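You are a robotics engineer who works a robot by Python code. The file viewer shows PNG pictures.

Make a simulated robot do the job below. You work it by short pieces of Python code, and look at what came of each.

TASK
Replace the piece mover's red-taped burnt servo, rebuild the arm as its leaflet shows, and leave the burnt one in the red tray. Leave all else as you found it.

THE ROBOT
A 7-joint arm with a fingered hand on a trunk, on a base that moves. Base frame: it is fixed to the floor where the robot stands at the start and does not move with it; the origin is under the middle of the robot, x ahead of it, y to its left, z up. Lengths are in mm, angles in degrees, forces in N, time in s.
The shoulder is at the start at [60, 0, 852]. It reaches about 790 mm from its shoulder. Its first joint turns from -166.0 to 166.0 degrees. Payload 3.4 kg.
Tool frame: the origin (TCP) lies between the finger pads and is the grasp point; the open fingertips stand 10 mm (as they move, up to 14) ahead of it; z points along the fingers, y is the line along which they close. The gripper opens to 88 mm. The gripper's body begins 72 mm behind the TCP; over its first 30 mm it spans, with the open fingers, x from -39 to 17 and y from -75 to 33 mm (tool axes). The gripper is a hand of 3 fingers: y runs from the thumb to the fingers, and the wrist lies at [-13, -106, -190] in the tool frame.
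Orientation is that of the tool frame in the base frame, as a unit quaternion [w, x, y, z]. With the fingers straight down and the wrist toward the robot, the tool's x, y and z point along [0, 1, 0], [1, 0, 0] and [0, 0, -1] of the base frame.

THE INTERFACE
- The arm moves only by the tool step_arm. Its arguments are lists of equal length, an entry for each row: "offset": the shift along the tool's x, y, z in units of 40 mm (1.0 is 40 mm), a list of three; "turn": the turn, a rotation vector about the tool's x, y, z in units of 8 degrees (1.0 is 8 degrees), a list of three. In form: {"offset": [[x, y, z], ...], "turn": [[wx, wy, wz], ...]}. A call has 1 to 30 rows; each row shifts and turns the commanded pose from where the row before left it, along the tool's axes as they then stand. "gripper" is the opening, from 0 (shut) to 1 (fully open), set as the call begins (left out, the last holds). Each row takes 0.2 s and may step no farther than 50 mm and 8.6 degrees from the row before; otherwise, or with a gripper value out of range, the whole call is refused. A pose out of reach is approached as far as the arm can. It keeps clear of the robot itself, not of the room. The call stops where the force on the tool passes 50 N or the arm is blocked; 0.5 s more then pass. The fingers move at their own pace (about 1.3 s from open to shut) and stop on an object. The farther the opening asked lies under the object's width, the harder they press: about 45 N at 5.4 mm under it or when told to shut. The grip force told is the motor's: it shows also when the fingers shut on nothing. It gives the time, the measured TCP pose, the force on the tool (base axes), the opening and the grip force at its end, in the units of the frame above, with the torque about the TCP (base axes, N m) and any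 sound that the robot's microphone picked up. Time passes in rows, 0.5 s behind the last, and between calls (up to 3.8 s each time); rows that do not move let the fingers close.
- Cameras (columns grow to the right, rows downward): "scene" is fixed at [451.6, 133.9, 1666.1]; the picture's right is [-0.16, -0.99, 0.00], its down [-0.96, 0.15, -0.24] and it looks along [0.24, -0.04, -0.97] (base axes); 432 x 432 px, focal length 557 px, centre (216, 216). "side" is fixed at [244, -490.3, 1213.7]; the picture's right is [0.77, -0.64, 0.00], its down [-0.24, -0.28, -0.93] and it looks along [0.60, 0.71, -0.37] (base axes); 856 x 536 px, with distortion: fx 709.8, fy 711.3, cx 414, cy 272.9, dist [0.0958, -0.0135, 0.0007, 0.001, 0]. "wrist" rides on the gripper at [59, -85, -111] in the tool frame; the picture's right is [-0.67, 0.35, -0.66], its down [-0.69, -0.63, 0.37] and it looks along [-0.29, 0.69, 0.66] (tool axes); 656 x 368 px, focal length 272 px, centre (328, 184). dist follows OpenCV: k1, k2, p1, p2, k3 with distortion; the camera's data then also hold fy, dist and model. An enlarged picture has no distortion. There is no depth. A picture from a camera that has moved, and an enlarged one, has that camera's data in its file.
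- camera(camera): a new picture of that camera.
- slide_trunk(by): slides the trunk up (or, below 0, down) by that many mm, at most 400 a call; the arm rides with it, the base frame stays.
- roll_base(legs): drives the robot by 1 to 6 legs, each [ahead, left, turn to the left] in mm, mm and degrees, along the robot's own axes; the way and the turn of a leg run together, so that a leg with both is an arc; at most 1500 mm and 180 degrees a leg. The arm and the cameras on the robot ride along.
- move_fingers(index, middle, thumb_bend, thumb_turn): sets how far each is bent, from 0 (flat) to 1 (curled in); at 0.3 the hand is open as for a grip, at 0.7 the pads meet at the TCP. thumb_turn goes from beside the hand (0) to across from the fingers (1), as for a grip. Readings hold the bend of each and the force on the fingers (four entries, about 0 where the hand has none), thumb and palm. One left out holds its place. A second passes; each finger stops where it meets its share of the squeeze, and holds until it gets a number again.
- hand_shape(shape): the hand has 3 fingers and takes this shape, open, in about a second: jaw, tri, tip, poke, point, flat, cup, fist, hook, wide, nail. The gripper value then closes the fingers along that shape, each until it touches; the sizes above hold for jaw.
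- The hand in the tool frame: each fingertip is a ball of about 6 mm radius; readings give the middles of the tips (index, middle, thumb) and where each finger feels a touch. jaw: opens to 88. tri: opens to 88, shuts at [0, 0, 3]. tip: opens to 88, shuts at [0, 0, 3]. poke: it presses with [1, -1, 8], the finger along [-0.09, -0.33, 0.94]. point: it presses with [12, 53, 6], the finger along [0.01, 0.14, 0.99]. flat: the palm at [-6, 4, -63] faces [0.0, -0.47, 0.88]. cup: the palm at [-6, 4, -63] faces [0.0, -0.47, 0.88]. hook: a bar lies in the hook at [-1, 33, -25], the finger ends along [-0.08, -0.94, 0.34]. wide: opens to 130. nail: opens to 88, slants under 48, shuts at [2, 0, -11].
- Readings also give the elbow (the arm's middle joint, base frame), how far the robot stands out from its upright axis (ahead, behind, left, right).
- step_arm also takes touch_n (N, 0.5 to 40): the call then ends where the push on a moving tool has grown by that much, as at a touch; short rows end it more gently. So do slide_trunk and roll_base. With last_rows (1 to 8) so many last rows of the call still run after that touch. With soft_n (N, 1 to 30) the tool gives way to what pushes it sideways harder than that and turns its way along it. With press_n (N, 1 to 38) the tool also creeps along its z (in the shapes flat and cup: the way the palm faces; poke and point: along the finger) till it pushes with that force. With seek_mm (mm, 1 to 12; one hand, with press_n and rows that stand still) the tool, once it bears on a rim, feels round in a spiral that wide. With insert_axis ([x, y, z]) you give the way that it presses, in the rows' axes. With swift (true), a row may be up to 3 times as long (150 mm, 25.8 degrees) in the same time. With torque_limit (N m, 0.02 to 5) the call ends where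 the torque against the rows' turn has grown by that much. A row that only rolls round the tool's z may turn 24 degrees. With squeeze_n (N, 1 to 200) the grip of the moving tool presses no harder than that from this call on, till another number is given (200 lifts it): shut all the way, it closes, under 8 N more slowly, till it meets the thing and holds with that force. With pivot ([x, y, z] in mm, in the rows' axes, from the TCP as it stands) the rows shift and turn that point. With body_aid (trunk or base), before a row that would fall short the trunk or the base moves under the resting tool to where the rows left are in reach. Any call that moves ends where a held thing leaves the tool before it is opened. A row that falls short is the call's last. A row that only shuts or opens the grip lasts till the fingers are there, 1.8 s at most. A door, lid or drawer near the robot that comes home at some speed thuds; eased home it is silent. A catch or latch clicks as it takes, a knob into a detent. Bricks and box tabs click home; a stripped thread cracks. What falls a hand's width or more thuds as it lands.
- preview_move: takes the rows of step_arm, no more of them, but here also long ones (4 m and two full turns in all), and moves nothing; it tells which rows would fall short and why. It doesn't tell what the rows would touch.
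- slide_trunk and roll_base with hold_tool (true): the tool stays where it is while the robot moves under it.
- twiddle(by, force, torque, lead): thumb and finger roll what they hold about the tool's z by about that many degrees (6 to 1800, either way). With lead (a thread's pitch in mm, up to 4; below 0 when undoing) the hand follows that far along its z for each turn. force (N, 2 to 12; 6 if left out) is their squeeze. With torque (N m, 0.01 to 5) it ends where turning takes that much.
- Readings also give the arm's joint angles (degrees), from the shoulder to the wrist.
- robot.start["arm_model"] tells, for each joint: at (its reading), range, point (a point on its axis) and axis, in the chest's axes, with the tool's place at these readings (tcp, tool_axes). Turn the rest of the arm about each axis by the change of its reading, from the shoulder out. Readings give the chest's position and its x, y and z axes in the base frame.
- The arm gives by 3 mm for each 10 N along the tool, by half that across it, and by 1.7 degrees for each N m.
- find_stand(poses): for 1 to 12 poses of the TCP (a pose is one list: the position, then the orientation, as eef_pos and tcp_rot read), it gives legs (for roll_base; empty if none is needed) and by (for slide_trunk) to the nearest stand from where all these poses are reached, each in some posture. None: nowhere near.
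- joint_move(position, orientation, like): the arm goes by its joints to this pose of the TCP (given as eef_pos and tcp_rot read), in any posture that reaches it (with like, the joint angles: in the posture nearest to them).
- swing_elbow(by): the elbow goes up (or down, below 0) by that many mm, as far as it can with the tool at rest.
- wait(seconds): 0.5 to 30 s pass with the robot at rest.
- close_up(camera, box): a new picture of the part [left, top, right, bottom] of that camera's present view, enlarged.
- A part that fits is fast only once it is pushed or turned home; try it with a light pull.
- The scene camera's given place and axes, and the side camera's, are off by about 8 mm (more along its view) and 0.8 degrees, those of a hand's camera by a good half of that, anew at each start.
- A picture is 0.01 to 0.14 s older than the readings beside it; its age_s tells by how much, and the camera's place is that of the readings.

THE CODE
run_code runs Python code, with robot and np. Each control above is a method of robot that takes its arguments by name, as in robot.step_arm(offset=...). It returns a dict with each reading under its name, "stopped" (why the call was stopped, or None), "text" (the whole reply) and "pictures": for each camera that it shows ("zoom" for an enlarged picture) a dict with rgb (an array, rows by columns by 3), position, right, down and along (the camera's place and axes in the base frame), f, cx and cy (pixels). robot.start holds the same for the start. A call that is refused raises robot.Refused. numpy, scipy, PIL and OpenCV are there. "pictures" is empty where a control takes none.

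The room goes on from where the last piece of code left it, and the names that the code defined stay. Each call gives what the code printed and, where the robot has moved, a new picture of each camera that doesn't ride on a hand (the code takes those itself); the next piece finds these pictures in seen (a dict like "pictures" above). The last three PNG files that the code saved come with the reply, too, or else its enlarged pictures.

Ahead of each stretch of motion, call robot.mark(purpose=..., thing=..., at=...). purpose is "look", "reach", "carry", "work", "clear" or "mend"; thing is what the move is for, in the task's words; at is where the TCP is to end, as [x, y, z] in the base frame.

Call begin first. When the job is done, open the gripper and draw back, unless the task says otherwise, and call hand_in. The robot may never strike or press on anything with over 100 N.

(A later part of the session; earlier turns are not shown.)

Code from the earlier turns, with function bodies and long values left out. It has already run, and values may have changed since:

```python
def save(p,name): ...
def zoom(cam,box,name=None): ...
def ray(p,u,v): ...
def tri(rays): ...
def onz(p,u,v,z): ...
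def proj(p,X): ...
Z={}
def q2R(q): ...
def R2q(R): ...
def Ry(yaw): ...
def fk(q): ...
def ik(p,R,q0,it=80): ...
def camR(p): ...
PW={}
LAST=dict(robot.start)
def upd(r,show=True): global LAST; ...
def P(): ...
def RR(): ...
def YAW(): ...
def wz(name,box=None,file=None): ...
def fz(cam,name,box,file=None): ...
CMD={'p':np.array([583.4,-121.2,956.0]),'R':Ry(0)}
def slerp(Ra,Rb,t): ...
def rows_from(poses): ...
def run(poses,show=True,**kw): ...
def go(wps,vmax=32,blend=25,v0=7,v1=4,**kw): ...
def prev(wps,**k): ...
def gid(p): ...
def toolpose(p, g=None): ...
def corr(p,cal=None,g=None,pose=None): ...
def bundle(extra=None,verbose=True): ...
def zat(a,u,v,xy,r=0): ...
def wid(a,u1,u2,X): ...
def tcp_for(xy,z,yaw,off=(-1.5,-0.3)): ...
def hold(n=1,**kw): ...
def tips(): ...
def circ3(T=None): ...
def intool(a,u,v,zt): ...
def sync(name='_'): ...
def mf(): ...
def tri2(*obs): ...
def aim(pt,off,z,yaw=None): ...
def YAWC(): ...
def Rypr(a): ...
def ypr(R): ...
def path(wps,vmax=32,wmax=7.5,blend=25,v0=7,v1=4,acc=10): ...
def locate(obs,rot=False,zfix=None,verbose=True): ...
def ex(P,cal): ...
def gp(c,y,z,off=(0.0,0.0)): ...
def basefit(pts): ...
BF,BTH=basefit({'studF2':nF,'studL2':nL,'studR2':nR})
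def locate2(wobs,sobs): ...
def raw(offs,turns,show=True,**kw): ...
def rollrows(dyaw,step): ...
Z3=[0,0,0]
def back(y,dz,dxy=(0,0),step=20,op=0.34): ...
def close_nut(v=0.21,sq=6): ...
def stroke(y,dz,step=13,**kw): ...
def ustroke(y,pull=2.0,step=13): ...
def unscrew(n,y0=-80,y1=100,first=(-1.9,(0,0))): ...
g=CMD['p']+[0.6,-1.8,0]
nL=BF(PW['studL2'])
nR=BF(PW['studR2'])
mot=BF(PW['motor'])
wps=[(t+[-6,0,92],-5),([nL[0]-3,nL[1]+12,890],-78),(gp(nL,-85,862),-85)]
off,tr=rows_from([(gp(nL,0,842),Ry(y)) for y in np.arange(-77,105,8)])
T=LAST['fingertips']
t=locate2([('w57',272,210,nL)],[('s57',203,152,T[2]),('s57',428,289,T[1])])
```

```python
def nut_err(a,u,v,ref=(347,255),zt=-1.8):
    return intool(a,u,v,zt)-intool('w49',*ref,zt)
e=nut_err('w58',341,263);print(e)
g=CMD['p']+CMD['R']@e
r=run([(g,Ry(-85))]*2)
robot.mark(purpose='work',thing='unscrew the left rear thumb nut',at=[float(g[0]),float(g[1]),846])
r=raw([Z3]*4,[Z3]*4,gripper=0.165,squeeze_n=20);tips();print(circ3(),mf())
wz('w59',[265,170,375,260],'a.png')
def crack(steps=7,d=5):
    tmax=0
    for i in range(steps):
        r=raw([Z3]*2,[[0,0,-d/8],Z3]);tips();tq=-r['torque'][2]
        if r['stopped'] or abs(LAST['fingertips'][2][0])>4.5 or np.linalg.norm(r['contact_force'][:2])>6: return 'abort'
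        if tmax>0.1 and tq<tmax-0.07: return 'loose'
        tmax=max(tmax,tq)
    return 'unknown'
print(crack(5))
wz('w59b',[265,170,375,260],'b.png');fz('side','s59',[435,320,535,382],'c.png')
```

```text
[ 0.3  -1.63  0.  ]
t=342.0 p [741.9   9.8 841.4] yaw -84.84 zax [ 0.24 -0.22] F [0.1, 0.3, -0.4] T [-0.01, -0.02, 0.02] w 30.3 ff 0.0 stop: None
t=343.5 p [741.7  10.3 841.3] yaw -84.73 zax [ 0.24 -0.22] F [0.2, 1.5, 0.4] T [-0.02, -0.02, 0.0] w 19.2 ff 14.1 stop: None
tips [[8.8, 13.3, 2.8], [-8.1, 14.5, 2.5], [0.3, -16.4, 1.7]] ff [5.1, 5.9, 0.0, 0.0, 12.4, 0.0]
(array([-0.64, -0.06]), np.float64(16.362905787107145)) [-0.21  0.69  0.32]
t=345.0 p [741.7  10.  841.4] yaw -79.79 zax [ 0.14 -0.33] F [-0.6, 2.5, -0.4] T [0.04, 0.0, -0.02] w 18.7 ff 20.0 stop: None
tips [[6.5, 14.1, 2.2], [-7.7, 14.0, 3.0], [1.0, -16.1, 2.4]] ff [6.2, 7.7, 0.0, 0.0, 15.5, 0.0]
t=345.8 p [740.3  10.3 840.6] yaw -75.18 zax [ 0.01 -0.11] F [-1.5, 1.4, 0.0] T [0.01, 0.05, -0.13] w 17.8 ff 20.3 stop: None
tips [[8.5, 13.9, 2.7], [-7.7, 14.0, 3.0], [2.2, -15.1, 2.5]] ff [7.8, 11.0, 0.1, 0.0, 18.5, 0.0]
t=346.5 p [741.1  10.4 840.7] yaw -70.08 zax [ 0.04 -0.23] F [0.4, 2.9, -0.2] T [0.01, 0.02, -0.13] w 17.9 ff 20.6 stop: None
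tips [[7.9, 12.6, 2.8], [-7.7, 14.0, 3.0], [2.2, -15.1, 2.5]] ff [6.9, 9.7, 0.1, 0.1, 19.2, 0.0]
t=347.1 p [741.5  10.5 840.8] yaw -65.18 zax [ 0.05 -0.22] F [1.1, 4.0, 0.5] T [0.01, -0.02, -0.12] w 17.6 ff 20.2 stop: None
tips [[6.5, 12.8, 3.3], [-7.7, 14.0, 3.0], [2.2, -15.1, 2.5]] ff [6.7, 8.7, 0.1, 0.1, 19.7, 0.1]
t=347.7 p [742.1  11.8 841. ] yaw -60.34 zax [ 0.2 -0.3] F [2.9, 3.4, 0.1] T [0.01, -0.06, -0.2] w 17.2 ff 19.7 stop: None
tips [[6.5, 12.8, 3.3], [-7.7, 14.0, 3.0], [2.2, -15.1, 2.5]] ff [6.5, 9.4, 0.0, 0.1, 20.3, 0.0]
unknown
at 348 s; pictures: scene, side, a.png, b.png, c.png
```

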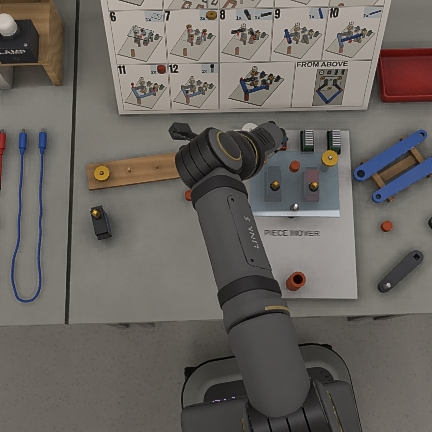

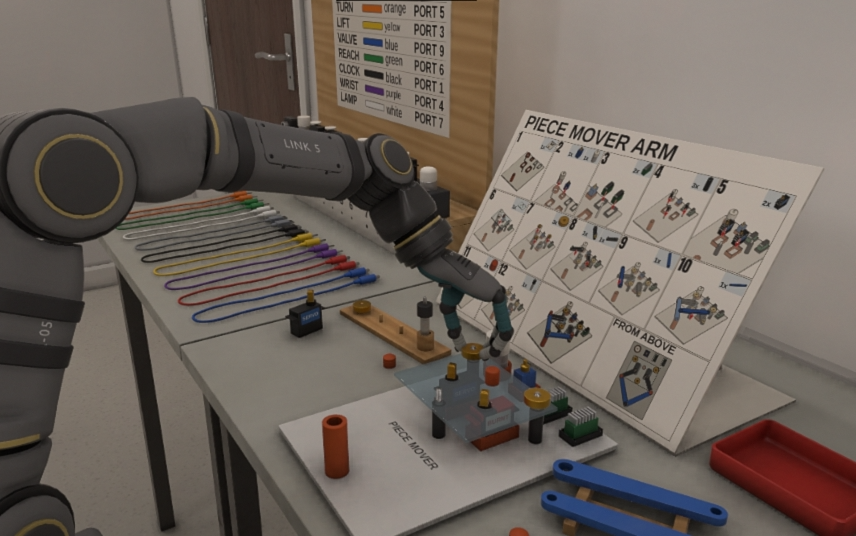

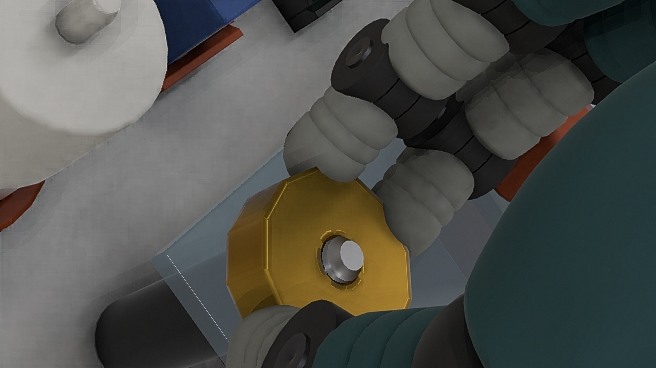

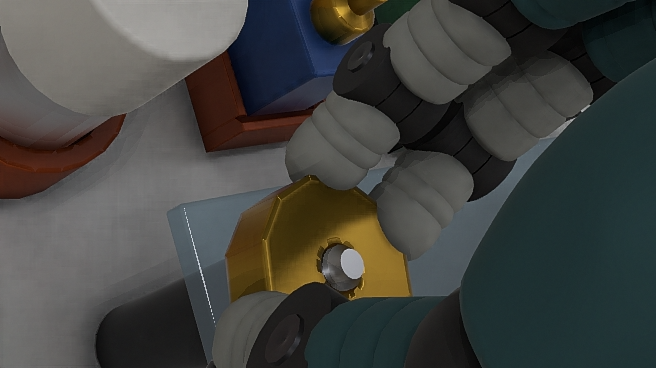

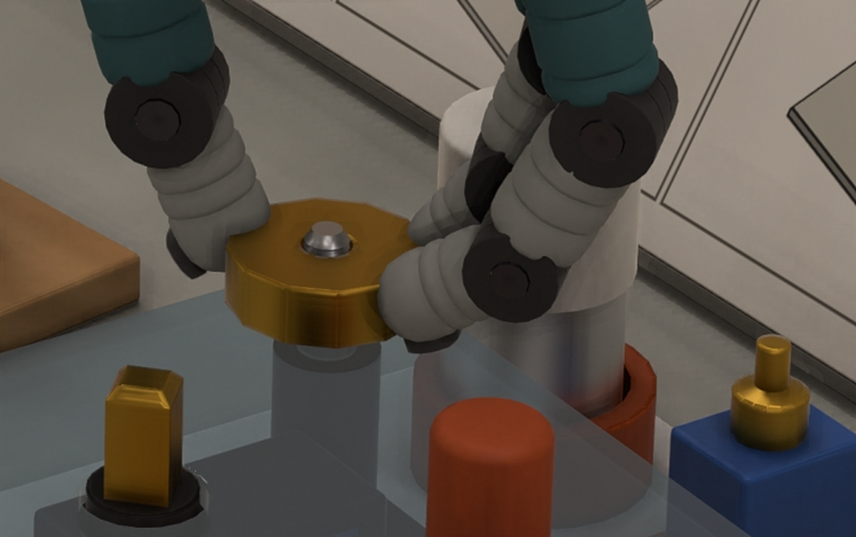

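```python
sh=CMD['R'].T@np.array([0.5,0.7,0])/40
r=raw([sh,Z3,Z3],[Z3]*3,squeeze_n=30);tips();print(mf())
print(crack(4,4))
wz('w59b',[265,170,375,260],'b.png');fz('side','s59',[435,320,535,382],'c.png')
```

```text
t=348.9 p [743.2  10.6 841.1] yaw -60.23 zax [ 0.2 -0.3] F [2.7, 3.8, 0.2] T [-0.05, -0.02, -0.15] w 17.0 ff 21.9 stop: None
tips [[6.5, 12.8, 3.3], [-7.7, 14.8, 3.8], [1.1, -14.9, 2.7]] ff [5.7, 11.5, 0.0, 0.0, 20.0, 0.0]
[1.93 3.18 0.19]
t=349.8 p [743.1  10.9 841.1] yaw -56.17 zax [ 0.21 -0.3 ] F [3.7, 5.6, 0.6] T [-0.04, 0.0, -0.17] w 16.5 ff 17.8 stop: None
tips [[7.0, 12.4, 2.0], [-7.9, 14.8, 3.0], [-0.1, -15.0, 1.6]] ff [5.0, 11.3, 0.0, 0.0, 19.2, 0.0]
abort
at 350 s; pictures: scene, side, b.png, c.png
```

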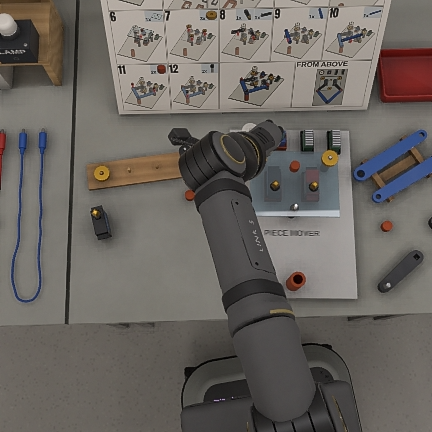

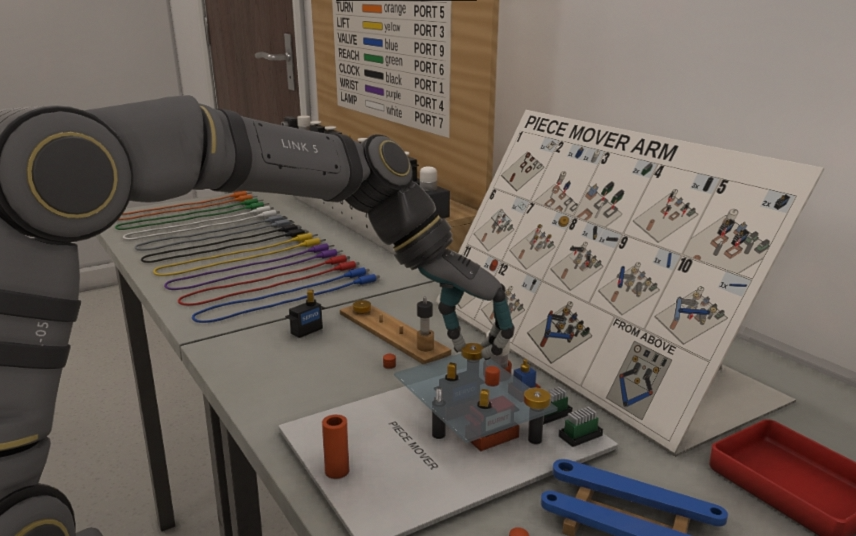

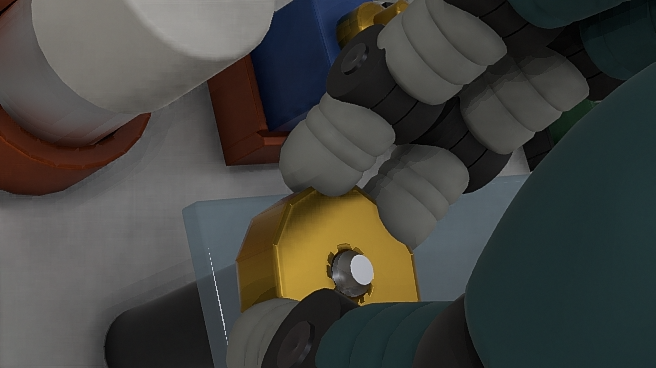

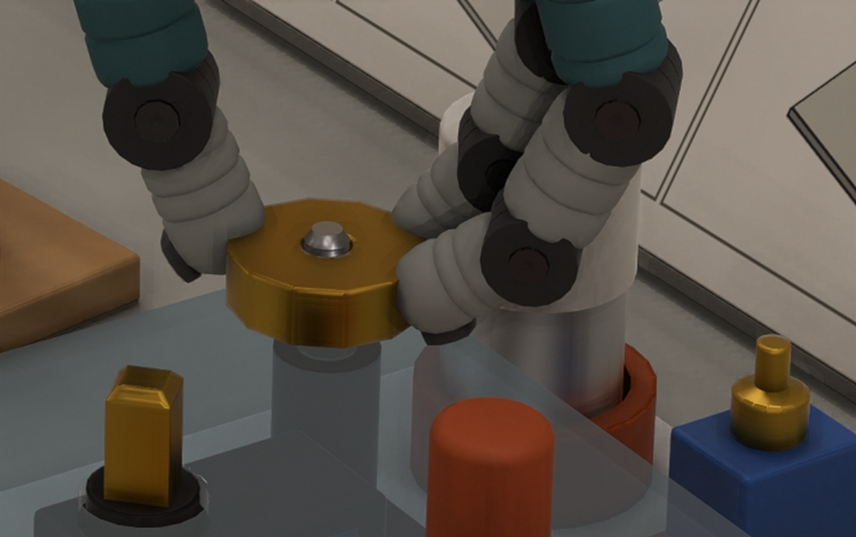

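```python
r=raw([Z3]*2,[Z3]*2,gripper=0.32)
wz('w60',[265,170,375,260],'a.png')
def find_stud(a,guess,rad=22):
    """centre of the bright flat top of the stud near guess"""
    im=Z[a]['rgb'].astype(float);g=im.mean(2);sat=im.max(2)-im.min(2)
    u0,v0=map(int,guess);best=None
    yy,xx=np.mgrid[-15:16,-15:16];ins=(xx/9.5)**2+(yy/13.)**2<=1
    for v in range(v0-rad,v0+rad+1):
        for u in range(u0-rad,u0+rad+1):
            p=g[v-15:v+16,u-15:u+16];s=sat[v-15:v+16,u-15:u+16]
            sc=p[ins].mean()-3*p[ins].std()-2*s[ins].mean()
            if best is None or sc>best[0]: best=(sc,u,v)
    return best[1:]
print([find_stud(a,(350,260)) for a in ('w49','w58','w59','w48','w40','w60')])
```

```text
t=352.3 p [742.2  13.  842.5] yaw -56.39 zax [ 0.24 -0.41] F [0.6, 0.8, -0.8] T [0.0, -0.01, 0.01] w 27.0 ff 0.1 stop: None
[(347, 255), (341, 263), (352, 256), (351, 270), (347, 258), (366, 269)]
at 352 s; pictures: scene, side, a.png
```

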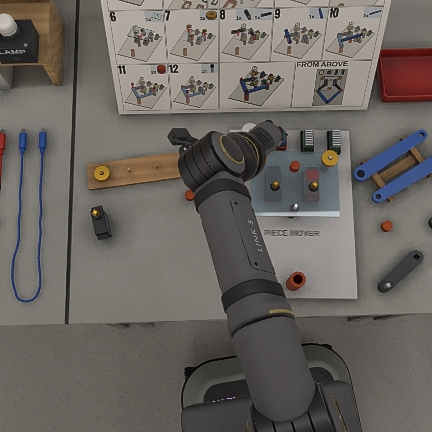

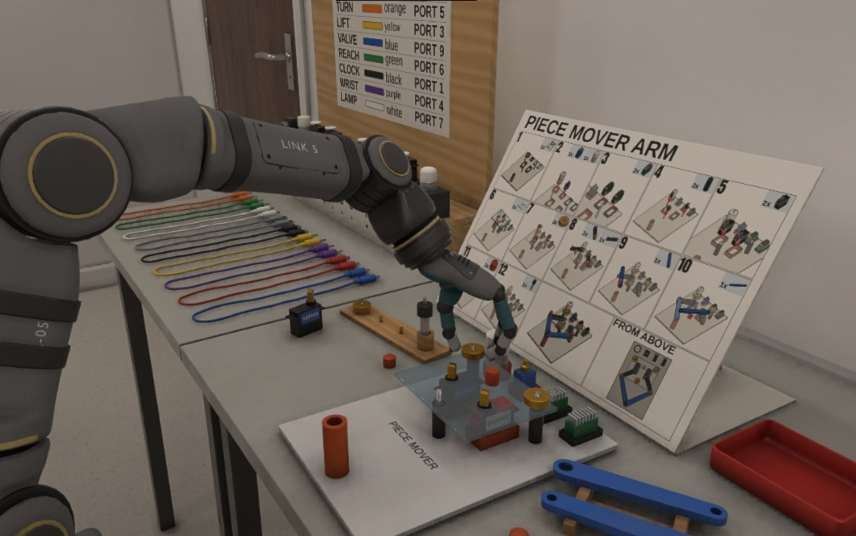

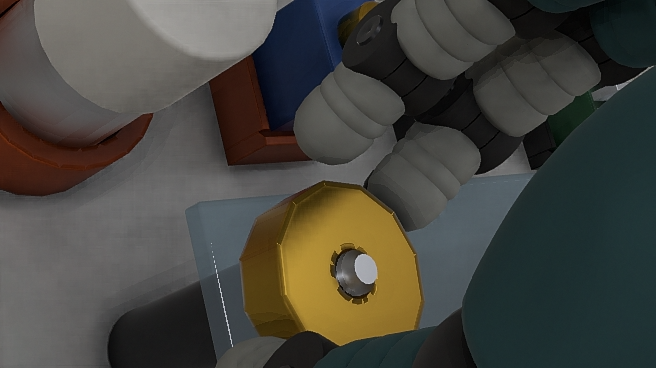

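```python
e=nut_err('w60',366,269)-np.array([0.8,0,0]);print(e)
r=raw([e/40,Z3],[Z3]*2)
r=raw([Z3]*5,[Z3]*5,gripper=0.165,squeeze_n=20);tips();print(circ3(),mf())
wz('w61',[265,170,375,260]);print(find_stud('w61',(345,255)))
print(crack(6,5))
wz('w61b',[265,170,375,260],'b.png');fz('side','s59',[435,320,535,382],'c.png');print(find_stud('w61b',(345,255)))
```

```text
[-4.25  0.48  0.  ]
t=352.9 p [737.7   7.3 842.7] yaw -55.92 zax [-0.04 -0.25] F [0.5, 0.4, 0.1] T [0.0, -0.02, 0.01] w 27.6 ff 0.1 stop: None
t=355.1 p [736.1   6.9 842.3] yaw -55.92 zax [-0.34 -0.46] F [-3.1, 1.4, -0.6] T [-0.03, 0.07, -0.02] w 17.1 ff 18.1 stop: None
tips [[7.0, 15.6, 2.9], [-7.0, 11.3, 1.8], [0.2, -16.3, 2.0]] ff [8.0, 5.8, 0.0, 0.0, 13.0, 0.1]
(array([ 4.28, -0.5 ]), np.float64(16.323315474378987)) [-2.71  1.14  0.14]
(323, 234)
t=355.9 p [736.    6.4 842.3] yaw -51.21 zax [-0.43 -0.51] F [-5.8, -0.1, 0.2] T [0.0, 0.01, -0.07] w 16.5 ff 18.2 stop: None
tips [[8.9, 15.3, 3.4], [-8.1, 9.8, 1.5], [0.2, -16.3, 2.0]] ff [10.7, 7.6, 0.0, 0.0, 16.8, 0.0]
t=356.6 p [734.8   5.6 841.8] yaw -46.31 zax [-0.08 -0.4 ] F [-6.5, -3.3, -1.0] T [-0.03, 0.05, -0.11] w 16.0 ff 15.5 stop: None
tips [[6.9, 15.4, 2.4], [-8.1, 9.8, 1.5], [1.3, -15.0, 1.8]] ff [9.6, 9.5, 0.0, 0.0, 14.0, 0.0]
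abort
(367, 233)
at 357 s; pictures: scene, side, b.png, c.png
```

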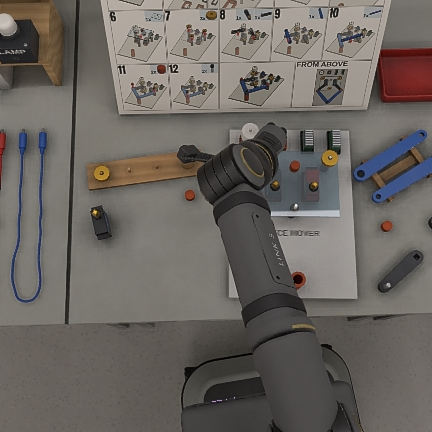

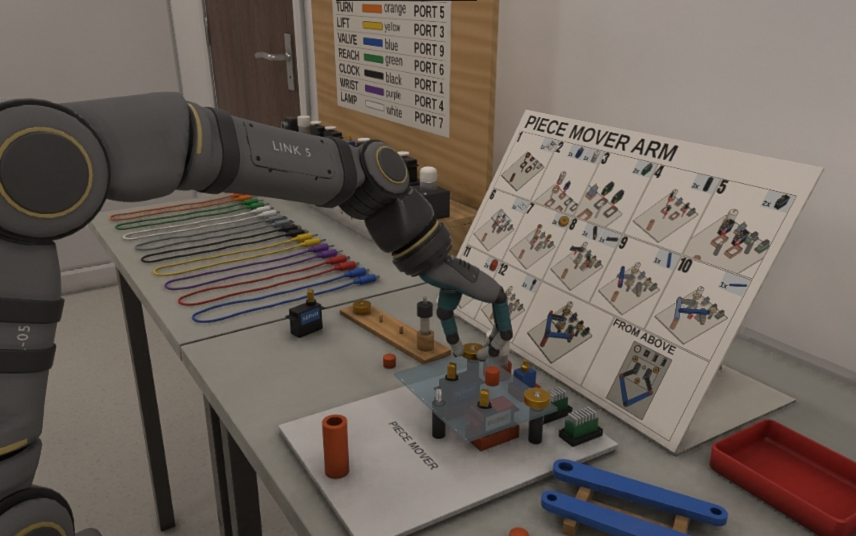

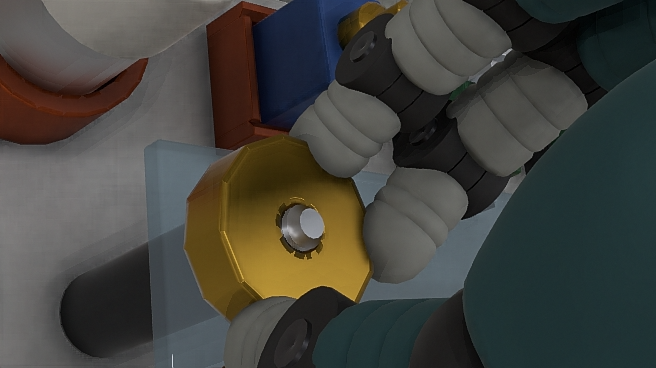

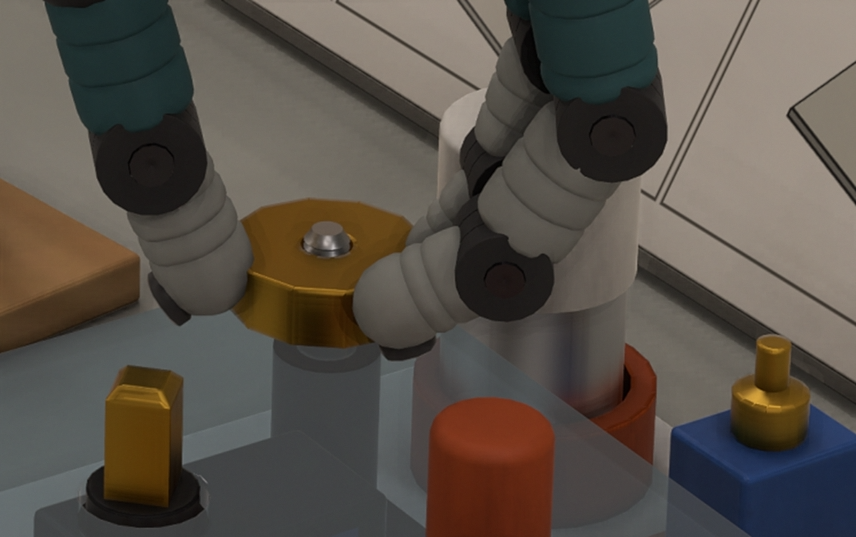

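```python
r=raw([Z3]*4,[Z3]*4,gripper=0.33)
NB=[265,170,375,260]
def centre(bias=(0.3,0),tol=0.7,n=3,guess=(345,250),rad=42,ref=(347,255),zt=-1.8,gain=0.8):
    for i in range(n+1):
        wz('wc',NB);uv=find_stud('wc',guess,rad);e=nut_err('wc',*uv,ref=ref,zt=zt)-np.r_[bias,0];print('   stud',uv,e)
        if np.linalg.norm(e)<tol: return True
        if np.linalg.norm(e)>8 or i==n: return False
        raw([e*gain/40,Z3],[Z3]*2)
ok=centre(gain=0.6);save(Z['wc'],'a.png');print(ok)
```

```text
t=359.8 p [734.6   6.5 840.7] yaw -46.21 zax [ 0.09 -0.21] F [-0.2, -0.2, 0.7] T [0.01, -0.01, -0.01] w 29.5 ff 0.1 stop: None
   stud (319, 225) [5.28 0.43 0.  ]
t=360.4 p [739.4   9.5 842.5] yaw -46.21 zax [ 0.04 -0.11] F [0.2, -0.1, 0.1] T [0.02, 0.05, 0.02] w 29.5 ff 0.1 stop: None
   stud (337, 251) [ 1.28 -0.65  0.  ]
t=361.1 p [739.5  10.3 842.5] yaw -46.21 zax [ 0.15 -0.06] F [0.5, -0.3, -0.6] T [-0.03, -0.02, 0.03] w 29.5 ff 0.1 stop: None
   stud (344, 258) [-0.09 -0.7   0.  ]
t=361.6 p [739.3  10.8 842.2] yaw -46.06 zax [0. 0.] F [-0.2, -0.2, 0.2] T [-0.03, -0.03, 0.0] w 29.5 ff 0.1 stop: None
   stud (348, 255) [-0.43  0.11  0.  ]
True
at 362 s; pictures: scene, side, a.png
```

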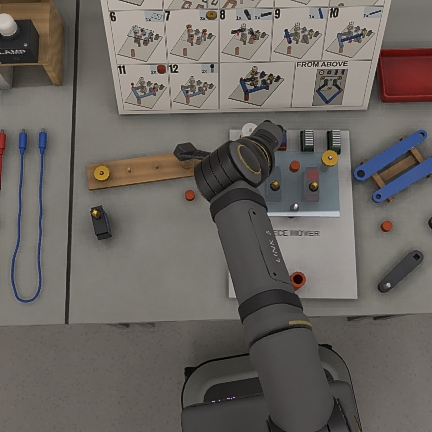

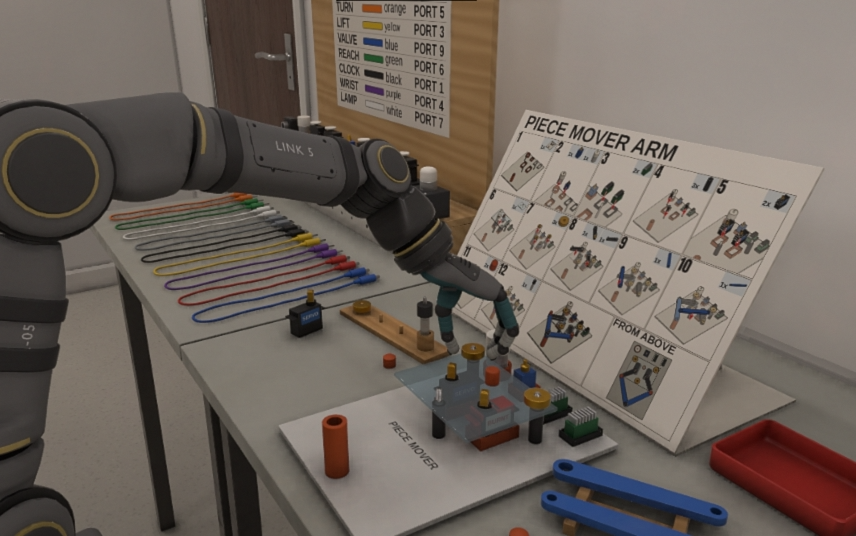

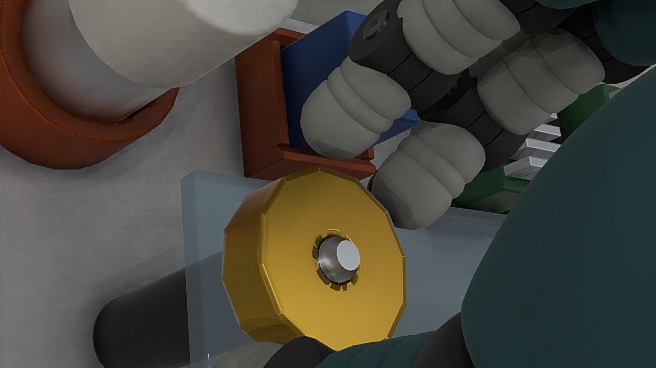

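```python
r=raw([Z3]*5,[Z3]*5,gripper=0.165,squeeze_n=20);tips();print(circ3(),mf())
if abs(circ3()[0][0])<2.2:
    r=raw([Z3]*5,[[0,0,-a/8] for a in (6,12,12,0,0)]);tips();print(circ3(),mf())
wz('w62',NB,'b.png');fz('side','s59',[435,320,535,382],'c.png');print(find_stud('w62',(345,255),35))
```

```text
t=363.4 p [739.3  10.3 842.8] yaw -45.95 zax [ 0.15 -0.06] F [0.3, 1.0, 0.0] T [-0.01, -0.04, 0.06] w 16.6 ff 17.8 stop: None
tips [[6.7, 14.5, 2.9], [-7.7, 14.3, 3.8], [-1.4, -15.6, 2.2]] ff [8.8, 9.2, 0.1, 0.1, 17.2, 0.0]
(array([-0.3 ,  0.24]), np.float64(15.882670625594772)) [-0.28  0.74 -0.06]
t=364.5 p [739.4  10.2 841.1] yaw -16.26 zax [-0.02 -0.16] F [-2.9, -2.3, 0.2] T [0.01, 0.04, -0.14] w 17.0 ff 20.3 stop: None
tips [[7.8, 14.9, 2.7], [-8.1, 12.4, 3.4], [5.3, -14.5, 2.1]] ff [9.9, 15.9, 0.0, 0.0, 19.6, 0.0]
(array([1.9, 0.6]), np.float64(15.47276919055982)) [-2.69 -1.49  0.22]
(341, 245)
at 365 s; pictures: scene, side, b.png, c.png
```

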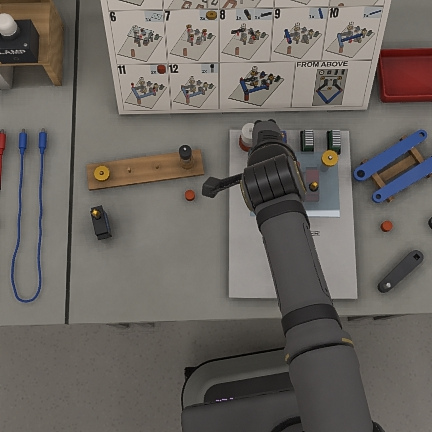

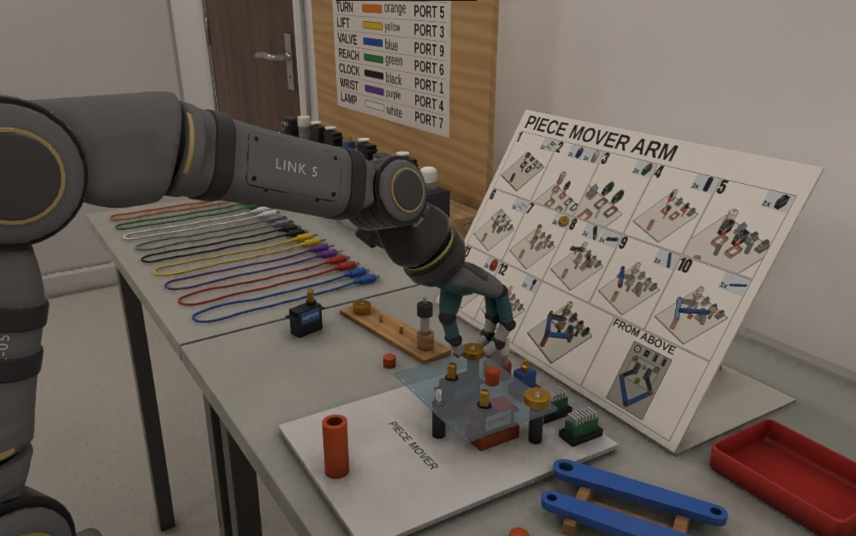

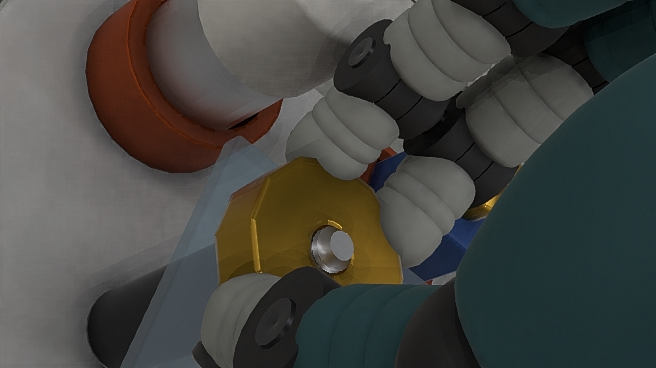

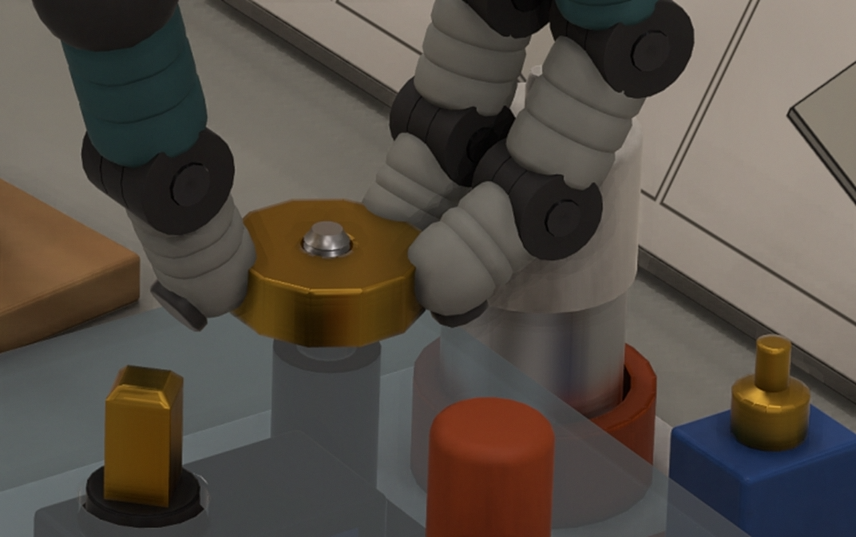

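```python
r=raw([Z3]*5,[[0,0,-a/8] for a in (6,9,7,0,0)]);tips();print(circ3(),mf())
wz('w62',NB,'b.png');fz('side','s59',[435,320,535,382],'c.png');print(find_stud('w62',(345,255),35))
```

```text
t=366.1 p [738.7   9.7 842.2] yaw 5.84 zax [ 0.09 -0.24] F [-3.1, 1.2, 0.3] T [0.01, 0.02, -0.1] w 16.9 ff 19.8 stop: None
tips [[7.7, 13.5, 4.1], [-6.9, 15.1, 3.0], [-2.3, -16.1, 1.9]] ff [7.4, 10.8, 0.1, 0.1, 15.8, 0.0]
(array([-1.17,  0.01]), np.float64(16.14607070400606)) [-2.65  0.81 -0.08]
(350, 259)
at 366 s; pictures: scene, side, b.png, c.png
```

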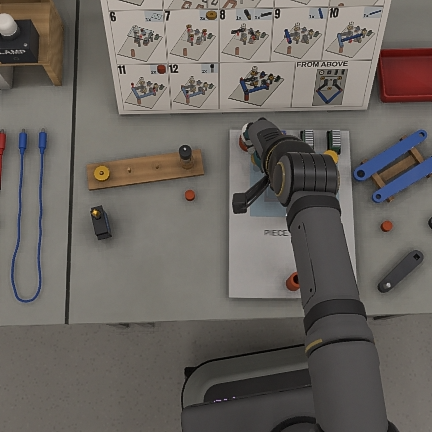

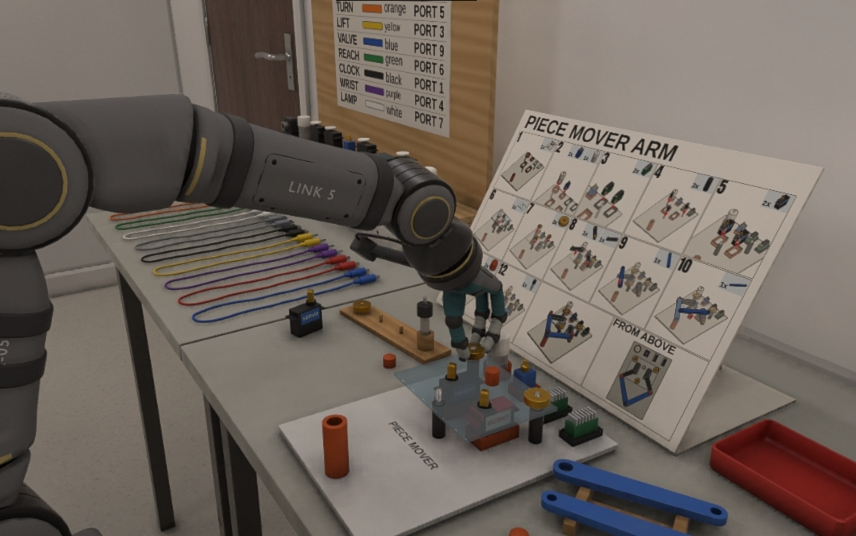

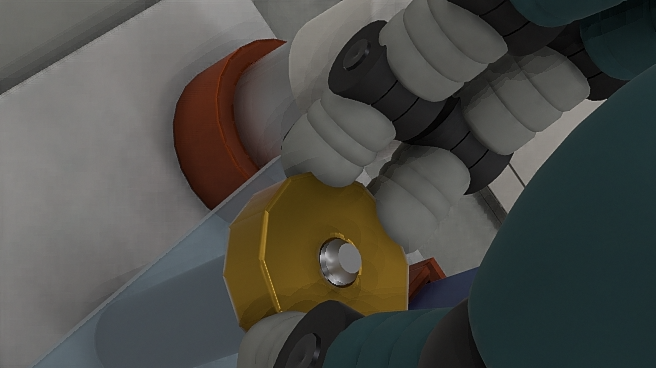

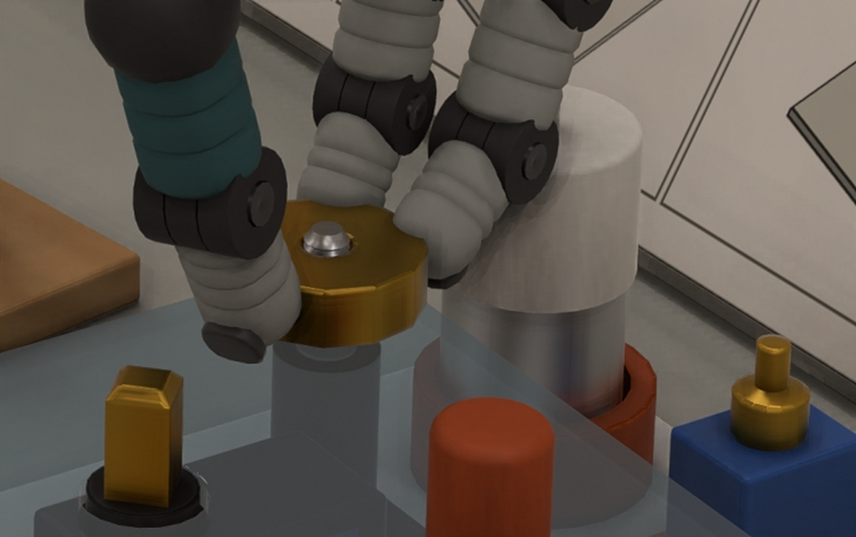

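```python
r=raw([Z3]*5,[[0,0,-a/8] for a in (6,12,12,0,0)],squeeze_n=12);tips();print(circ3(),mf())
if np.linalg.norm(mf())<5 and abs(r['torque'][2])<0.09:
    o,t_=rollrows(95-YAWC(),13);r=raw(o+[Z3]*2,t_+[Z3]*2,squeeze_n=6);tips();print(circ3(),mf())
wz('w62',NB,'b.png');fz('side','s59',[435,320,535,382],'c.png');print(find_stud('w62',(345,255),35))
```

```text
t=367.3 p [739.    9.3 842.5] yaw 36.10 zax [ 0.26 -0.  ] F [-3.7, -0.9, 0.0] T [0.0, 0.04, -0.1] w 17.7 ff 11.7 stop: None
tips [[6.6, 15.1, 2.7], [-8.1, 14.0, 2.8], [0.3, -17.2, 1.7]] ff [5.2, 7.1, 0.0, 0.1, 11.7, 0.0]
(array([ 0.37, -0.45]), np.float64(16.750425891648835)) [-3.68  0.69  0.22]
(345, 259)
at 367 s; pictures: scene, side, b.png, c.png
```

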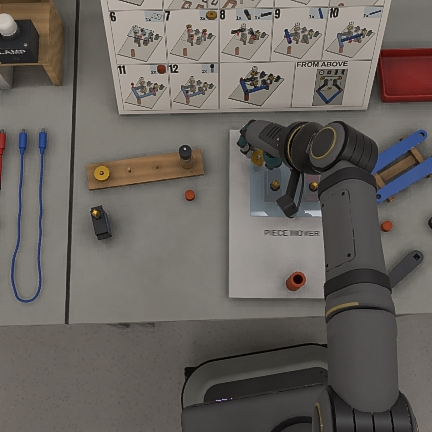

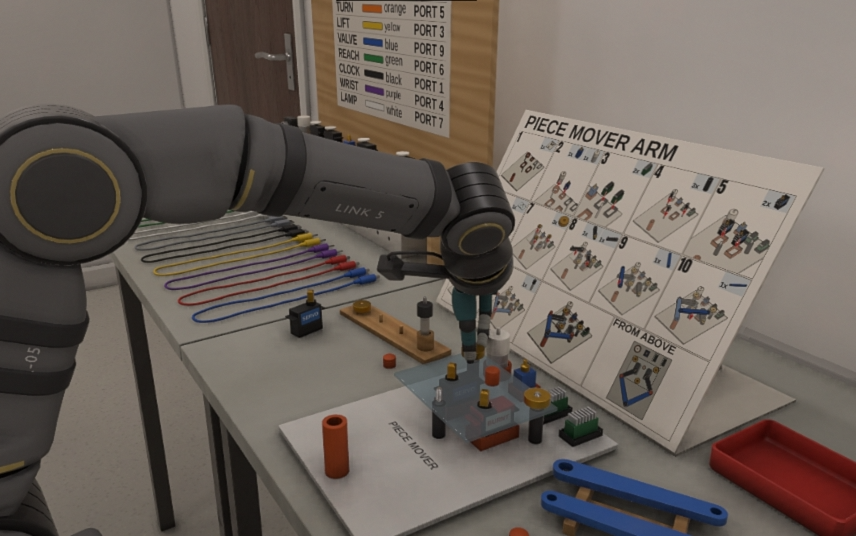

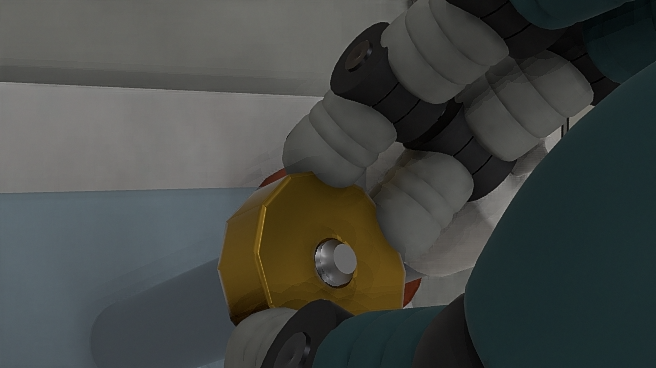

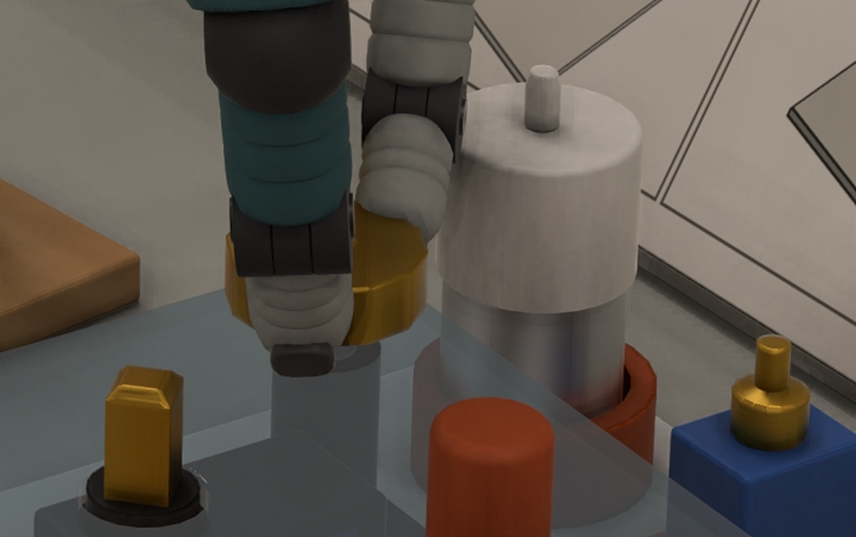

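```python
o,t_=rollrows(95-YAWC(),13);r=raw([CMD['R'].T@np.array([-0.3,0,0.3])/40]+o+[Z3]*2,[Z3]+t_+[Z3]*2,squeeze_n=10);tips();print(circ3(),mf())
def back2(y,dz,dxy=(0,0),up=3.0,step=20,op=0.32):
    o,t=rollrows(y-YAWC(),step)
    sh=CMD['R'].T@np.r_[dxy,up]/40
    return raw([Z3,sh]+o+[[0,0,(up-dz)/40],Z3],[Z3,Z3]+t+[Z3,Z3],gripper=op,show=False)
def turn(y,step=13,pull=0,**kw):
    o,t=rollrows(y-YAWC(),step)
    if pull: o=o+[[0,0,-pull/40],Z3];t=t+[Z3,Z3]
    r=raw(o+[Z3]*2,t+[Z3]*2,**kw);c,rad=circ3();print('   end',c,round(rad,1),LAST['finger forces'],mf());return r
def strokes(n,y0,y1,dz0=0.3,dxy0=(0,0),up=3.0,pull_from=99,sq=6,v=0.21):
    dz,dxy=dz0,dxy0
    for i in range(n):
        back2(y0,dz,dxy,up=up if dz>-1 else max(up-2,0))
        if not close_nut(v,sq): return 'bad grip'
        f0=mf();pull=2.4 if i+1>=pull_from else 0
        r=turn(y1,pull=pull)
        if r['stopped'] or np.linalg.norm(mf()[:2])>5: return 'force'
        if abs(r['torque'][2])>0.08: return 'torque'
        if pull and mf()[2]>-1.0: return 'free? after %d'%(i+1)
        dz=-pull+(y1-y0)/360;dxy=np.clip((f0[:2]+mf()[:2])/2*0.2,-.5,.5)
    return 'on'
if np.linalg.norm(mf())<5: print(strokes(2,-85,95))
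wz('w63',NB,'b.png');fz('side','s63',[435,320,535,382],'c.png')
```

```text
t=369.2 p [739.2   9.1 843.1] yaw 95.04 zax [ 0.01 -0.23] F [-2.1, -2.7, 1.1] T [0.0, 0.03, -0.05] w 17.3 ff 10.0 stop: None
tips [[7.3, 13.5, 3.3], [-8.3, 15.1, 2.8], [0.0, -16.1, 1.6]] ff [4.0, 5.6, 0.0, 0.0, 9.6, 0.0]
(array([-1.96,  0.08]), np.float64(16.301126449815023)) [-2.09 -1.99  0.22]
t=374.6 p [739.7  10.3 843.4] yaw -85.07 zax [-0.33 -0.36] F [0.3, -0.3, -0.3] T [0.0, -0.01, -0.02] w 21.1 ff 5.9 stop: None
   grip [-1.59  1.19] 17.1 [2.5, 1.8, 0.0, 0.0, 4.4, 0.0] [ 0.22 -0.1   0.05] True
t=378.1 p [739.2  10.8 842.1] yaw 94.93 zax [0.23 0.01] F [-1.4, -1.4, 1.4] T [-0.03, -0.01, -0.07] w 20.3 ff 6.5 stop: None
   end [-1.89  0.08] 17.1 [2.0, 2.4, 0.0, 0.0, 5.5, 0.0] [-2.85 -0.96  1.45]
t=383.3 p [739.1  11.  843.3] yaw -84.73 zax [-0.1  -0.23] F [-0.4, 0.6, 0.0] T [0.0, -0.04, -0.01] w 21.5 ff 6.1 stop: None
   grip [-0.06  0.57] 17.2 [1.9, 1.9, 0.0, 0.0, 4.7, 0.0] [0.21 0.55 0.15] True
t=386.8 p [738.6  10.  843.9] yaw 95.39 zax [ 0.01 -0.11] F [2.4, -1.5, 0.9] T [-0.02, 0.03, -0.04] w 20.3 ff 5.8 stop: None
   end [ 1.54 -0.13] 17.6 [1.8, 2.2, 0.0, 0.0, 5.5, 0.0] [ 1.8  -1.43  1.17]
on
at 387 s; pictures: scene, side, b.png, c.png
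```

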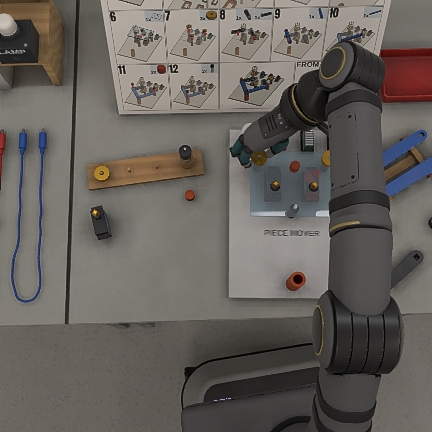

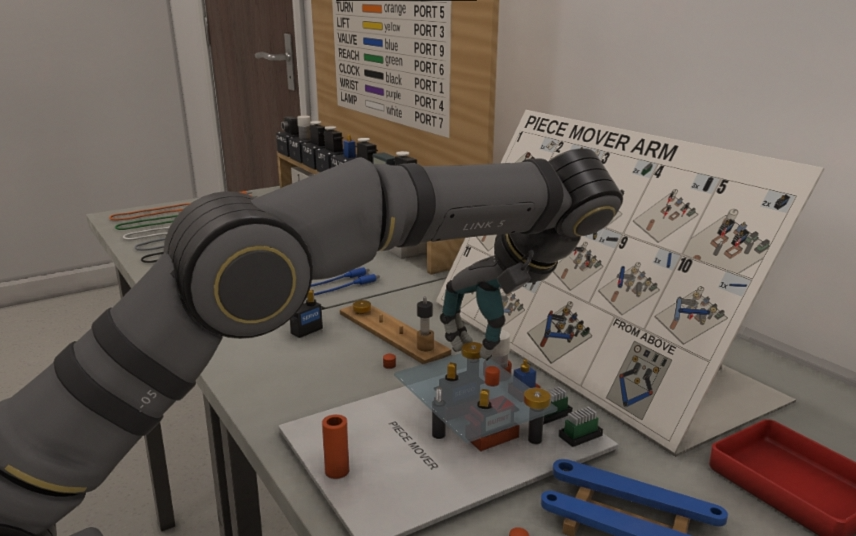

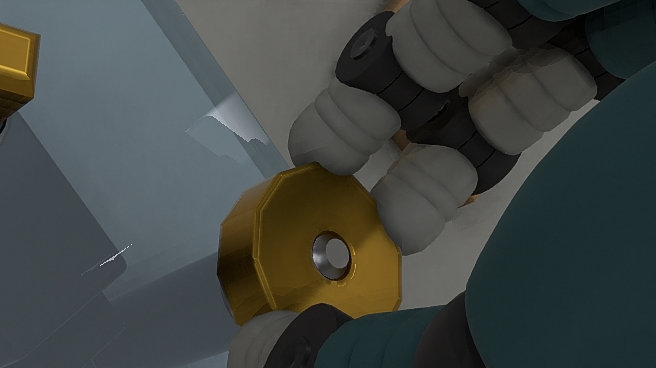

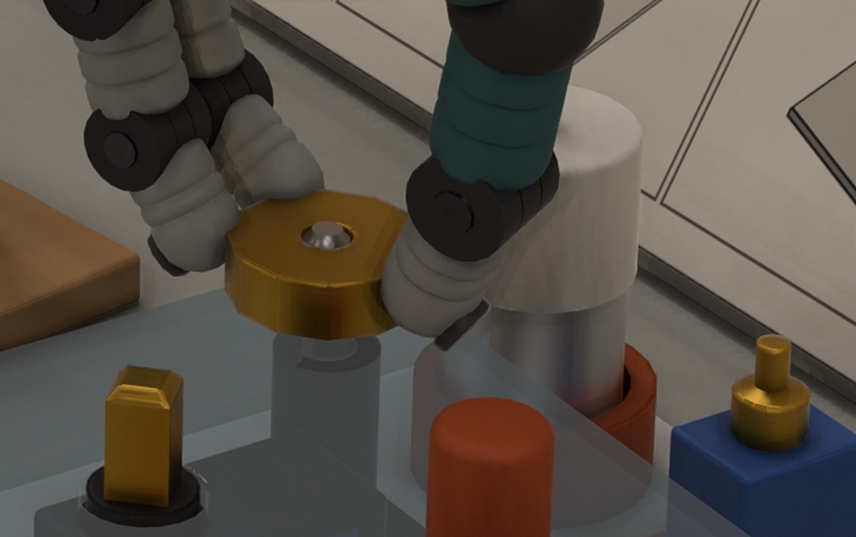

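```python
print(strokes(7,-85,95,dz0=0.5,dxy0=(0.2,-0.1),up=2.0,pull_from=6))
wz('w64',NB,'b.png');fz('side','s64',[435,315,535,377],'c.png')
```

```text
t=391.6 p [738.3  10.3 843.5] yaw -84.96 zax [-0.1  -0.23] F [-0.6, 1.1, 0.4] T [-0.01, 0.0, 0.01] w 21.0 ff 5.9 stop: None
   grip [0.34 0.78] 16.8 [2.9, 1.4, 0.0, 0.0, 5.2, 0.0] [-0.5   0.28  0.07] True
t=395.2 p [738.8   8.9 843.3] yaw 95.04 zax [ 0.02 -0.34] F [-1.0, -0.9, 0.4] T [0.0, 0.0, 0.0] w 21.7 ff 4.2 stop: None
   end [0.28 1.04] 16.9 [1.9, 1.9, 0.0, 0.1, 4.2, 0.1] [-1.44 -0.86  0.3 ]
t=400.1 p [739.8  10.7 843.3] yaw -84.73 zax [-0.1  -0.23] F [-0.5, 1.8, -0.6] T [0.0, 0.0, 0.0] w 20.8 ff 4.7 stop: None
   grip [-0.53  1.28] 17.3 [1.6, 0.8, 0.1, 0.0, 3.4, 0.0] [0.31 0.56 0.21] True
t=403.6 p [740.2  10.  845.1] yaw 95.16 zax [0.57 0.03] F [-3.1, -1.4, 0.6] T [0.0, -0.01, 0.0] w 19.8 ff 5.9 stop: None
   end [0.05 1.02] 17.2 [2.1, 1.8, 0.1, 0.0, 5.4, 0.0] [-3.95 -1.62  1.07]
t=408.8 p [739.1  10.  844.9] yaw -84.84 zax [-0.1  -0.23] F [0.4, 0.2, -0.7] T [-0.02, -0.03, 0.01] w 21.0 ff 5.2 stop: None
   grip [-0.36  0.07] 17.0 [2.1, 1.9, 0.0, 0.0, 4.4, 0.0] [ 0.17  0.34 -0.06] True
t=412.4 p [739.2   9.3 845. ] yaw 95.27 zax [ 0.12 -0.11] F [-0.1, -0.2, 0.3] T [-0.02, 0.01, -0.01] w 21.1 ff 6.2 stop: None
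   end [-0.54 -0.15] 16.7 [2.6, 2.8, 0.0, 0.1, 6.0, 0.0] [ 0.21 -0.39  0.49]
t=417.5 p [739.9  10.8 845.2] yaw -84.73 zax [ 0.01 -0.11] F [0.2, 1.6, 0.1] T [0.0, 0.0, -0.01] w 21.3 ff 4.9 stop: None
   grip [0.18 0.26] 17.3 [2.1, 1.0, 0.1, 0.0, 4.3, 0.0] [0.19 0.97 0.12] True
t=421.1 p [740.   10.  845.1] yaw 95.27 zax [ 0.12 -0.11] F [0.0, -1.1, 1.6] T [0.05, 0.02, -0.04] w 20.4 ff 3.9 stop: None
   end [-0.69  0.13] 17.0 [1.3, 2.3, 0.1, 0.1, 4.4, 0.0] [ 0.67 -1.16  1.13]
t=426.0 p [738.   11.4 845.3] yaw -84.73 zax [-0.22 -0.24] F [0.7, 0.3, 0.3] T [0.02, 0.0, 0.02] w 21.5 ff 5.5 stop: None
   grip [1.82 0.75] 17.4 [2.5, 0.9, 0.1, 0.0, 4.0, 0.0] [0.09 0.64 0.1 ] True
t=429.7 p [737.9   8.5 846. ] yaw 95.27 zax [-0.11 -0.01] F [-1.1, -2.8, 0.8] T [-0.01, -0.03, -0.02] w 19.9 ff 6.4 stop: None
   end [-0.48  1.15] 16.5 [1.6, 2.8, 0.0, 0.0, 6.1, 0.0] [ 0.07 -1.68  1.53]
t=434.7 p [740.2  10.3 845.7] yaw -84.61 zax [-0.11 -0.12] F [0.2, 1.3, 0.8] T [-0.02, 0.0, 0.0] w 20.5 ff 5.7 stop: None
   grip [0.1  0.33] 17.6 [1.9, 2.5, 0.0, 0.0, 5.6, 0.1] [-0.04  0.52 -0.03] True
t=438.6 p [739.6  10.1 848.9] yaw 95.39 zax [ 0.13 -0.22] F [0.0, 0.2, -0.6] T [0.04, -0.03, -0.03] w 20.4 ff 4.1 stop: None
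   end [-0.35  0.07] 17.7 [2.3, 1.6, 0.1, 0.1, 3.6, 0.0] [-0.01 -0.04 -0.54]
free? after 6
at 439 s; pictures: scene, side, b.png, c.png
```

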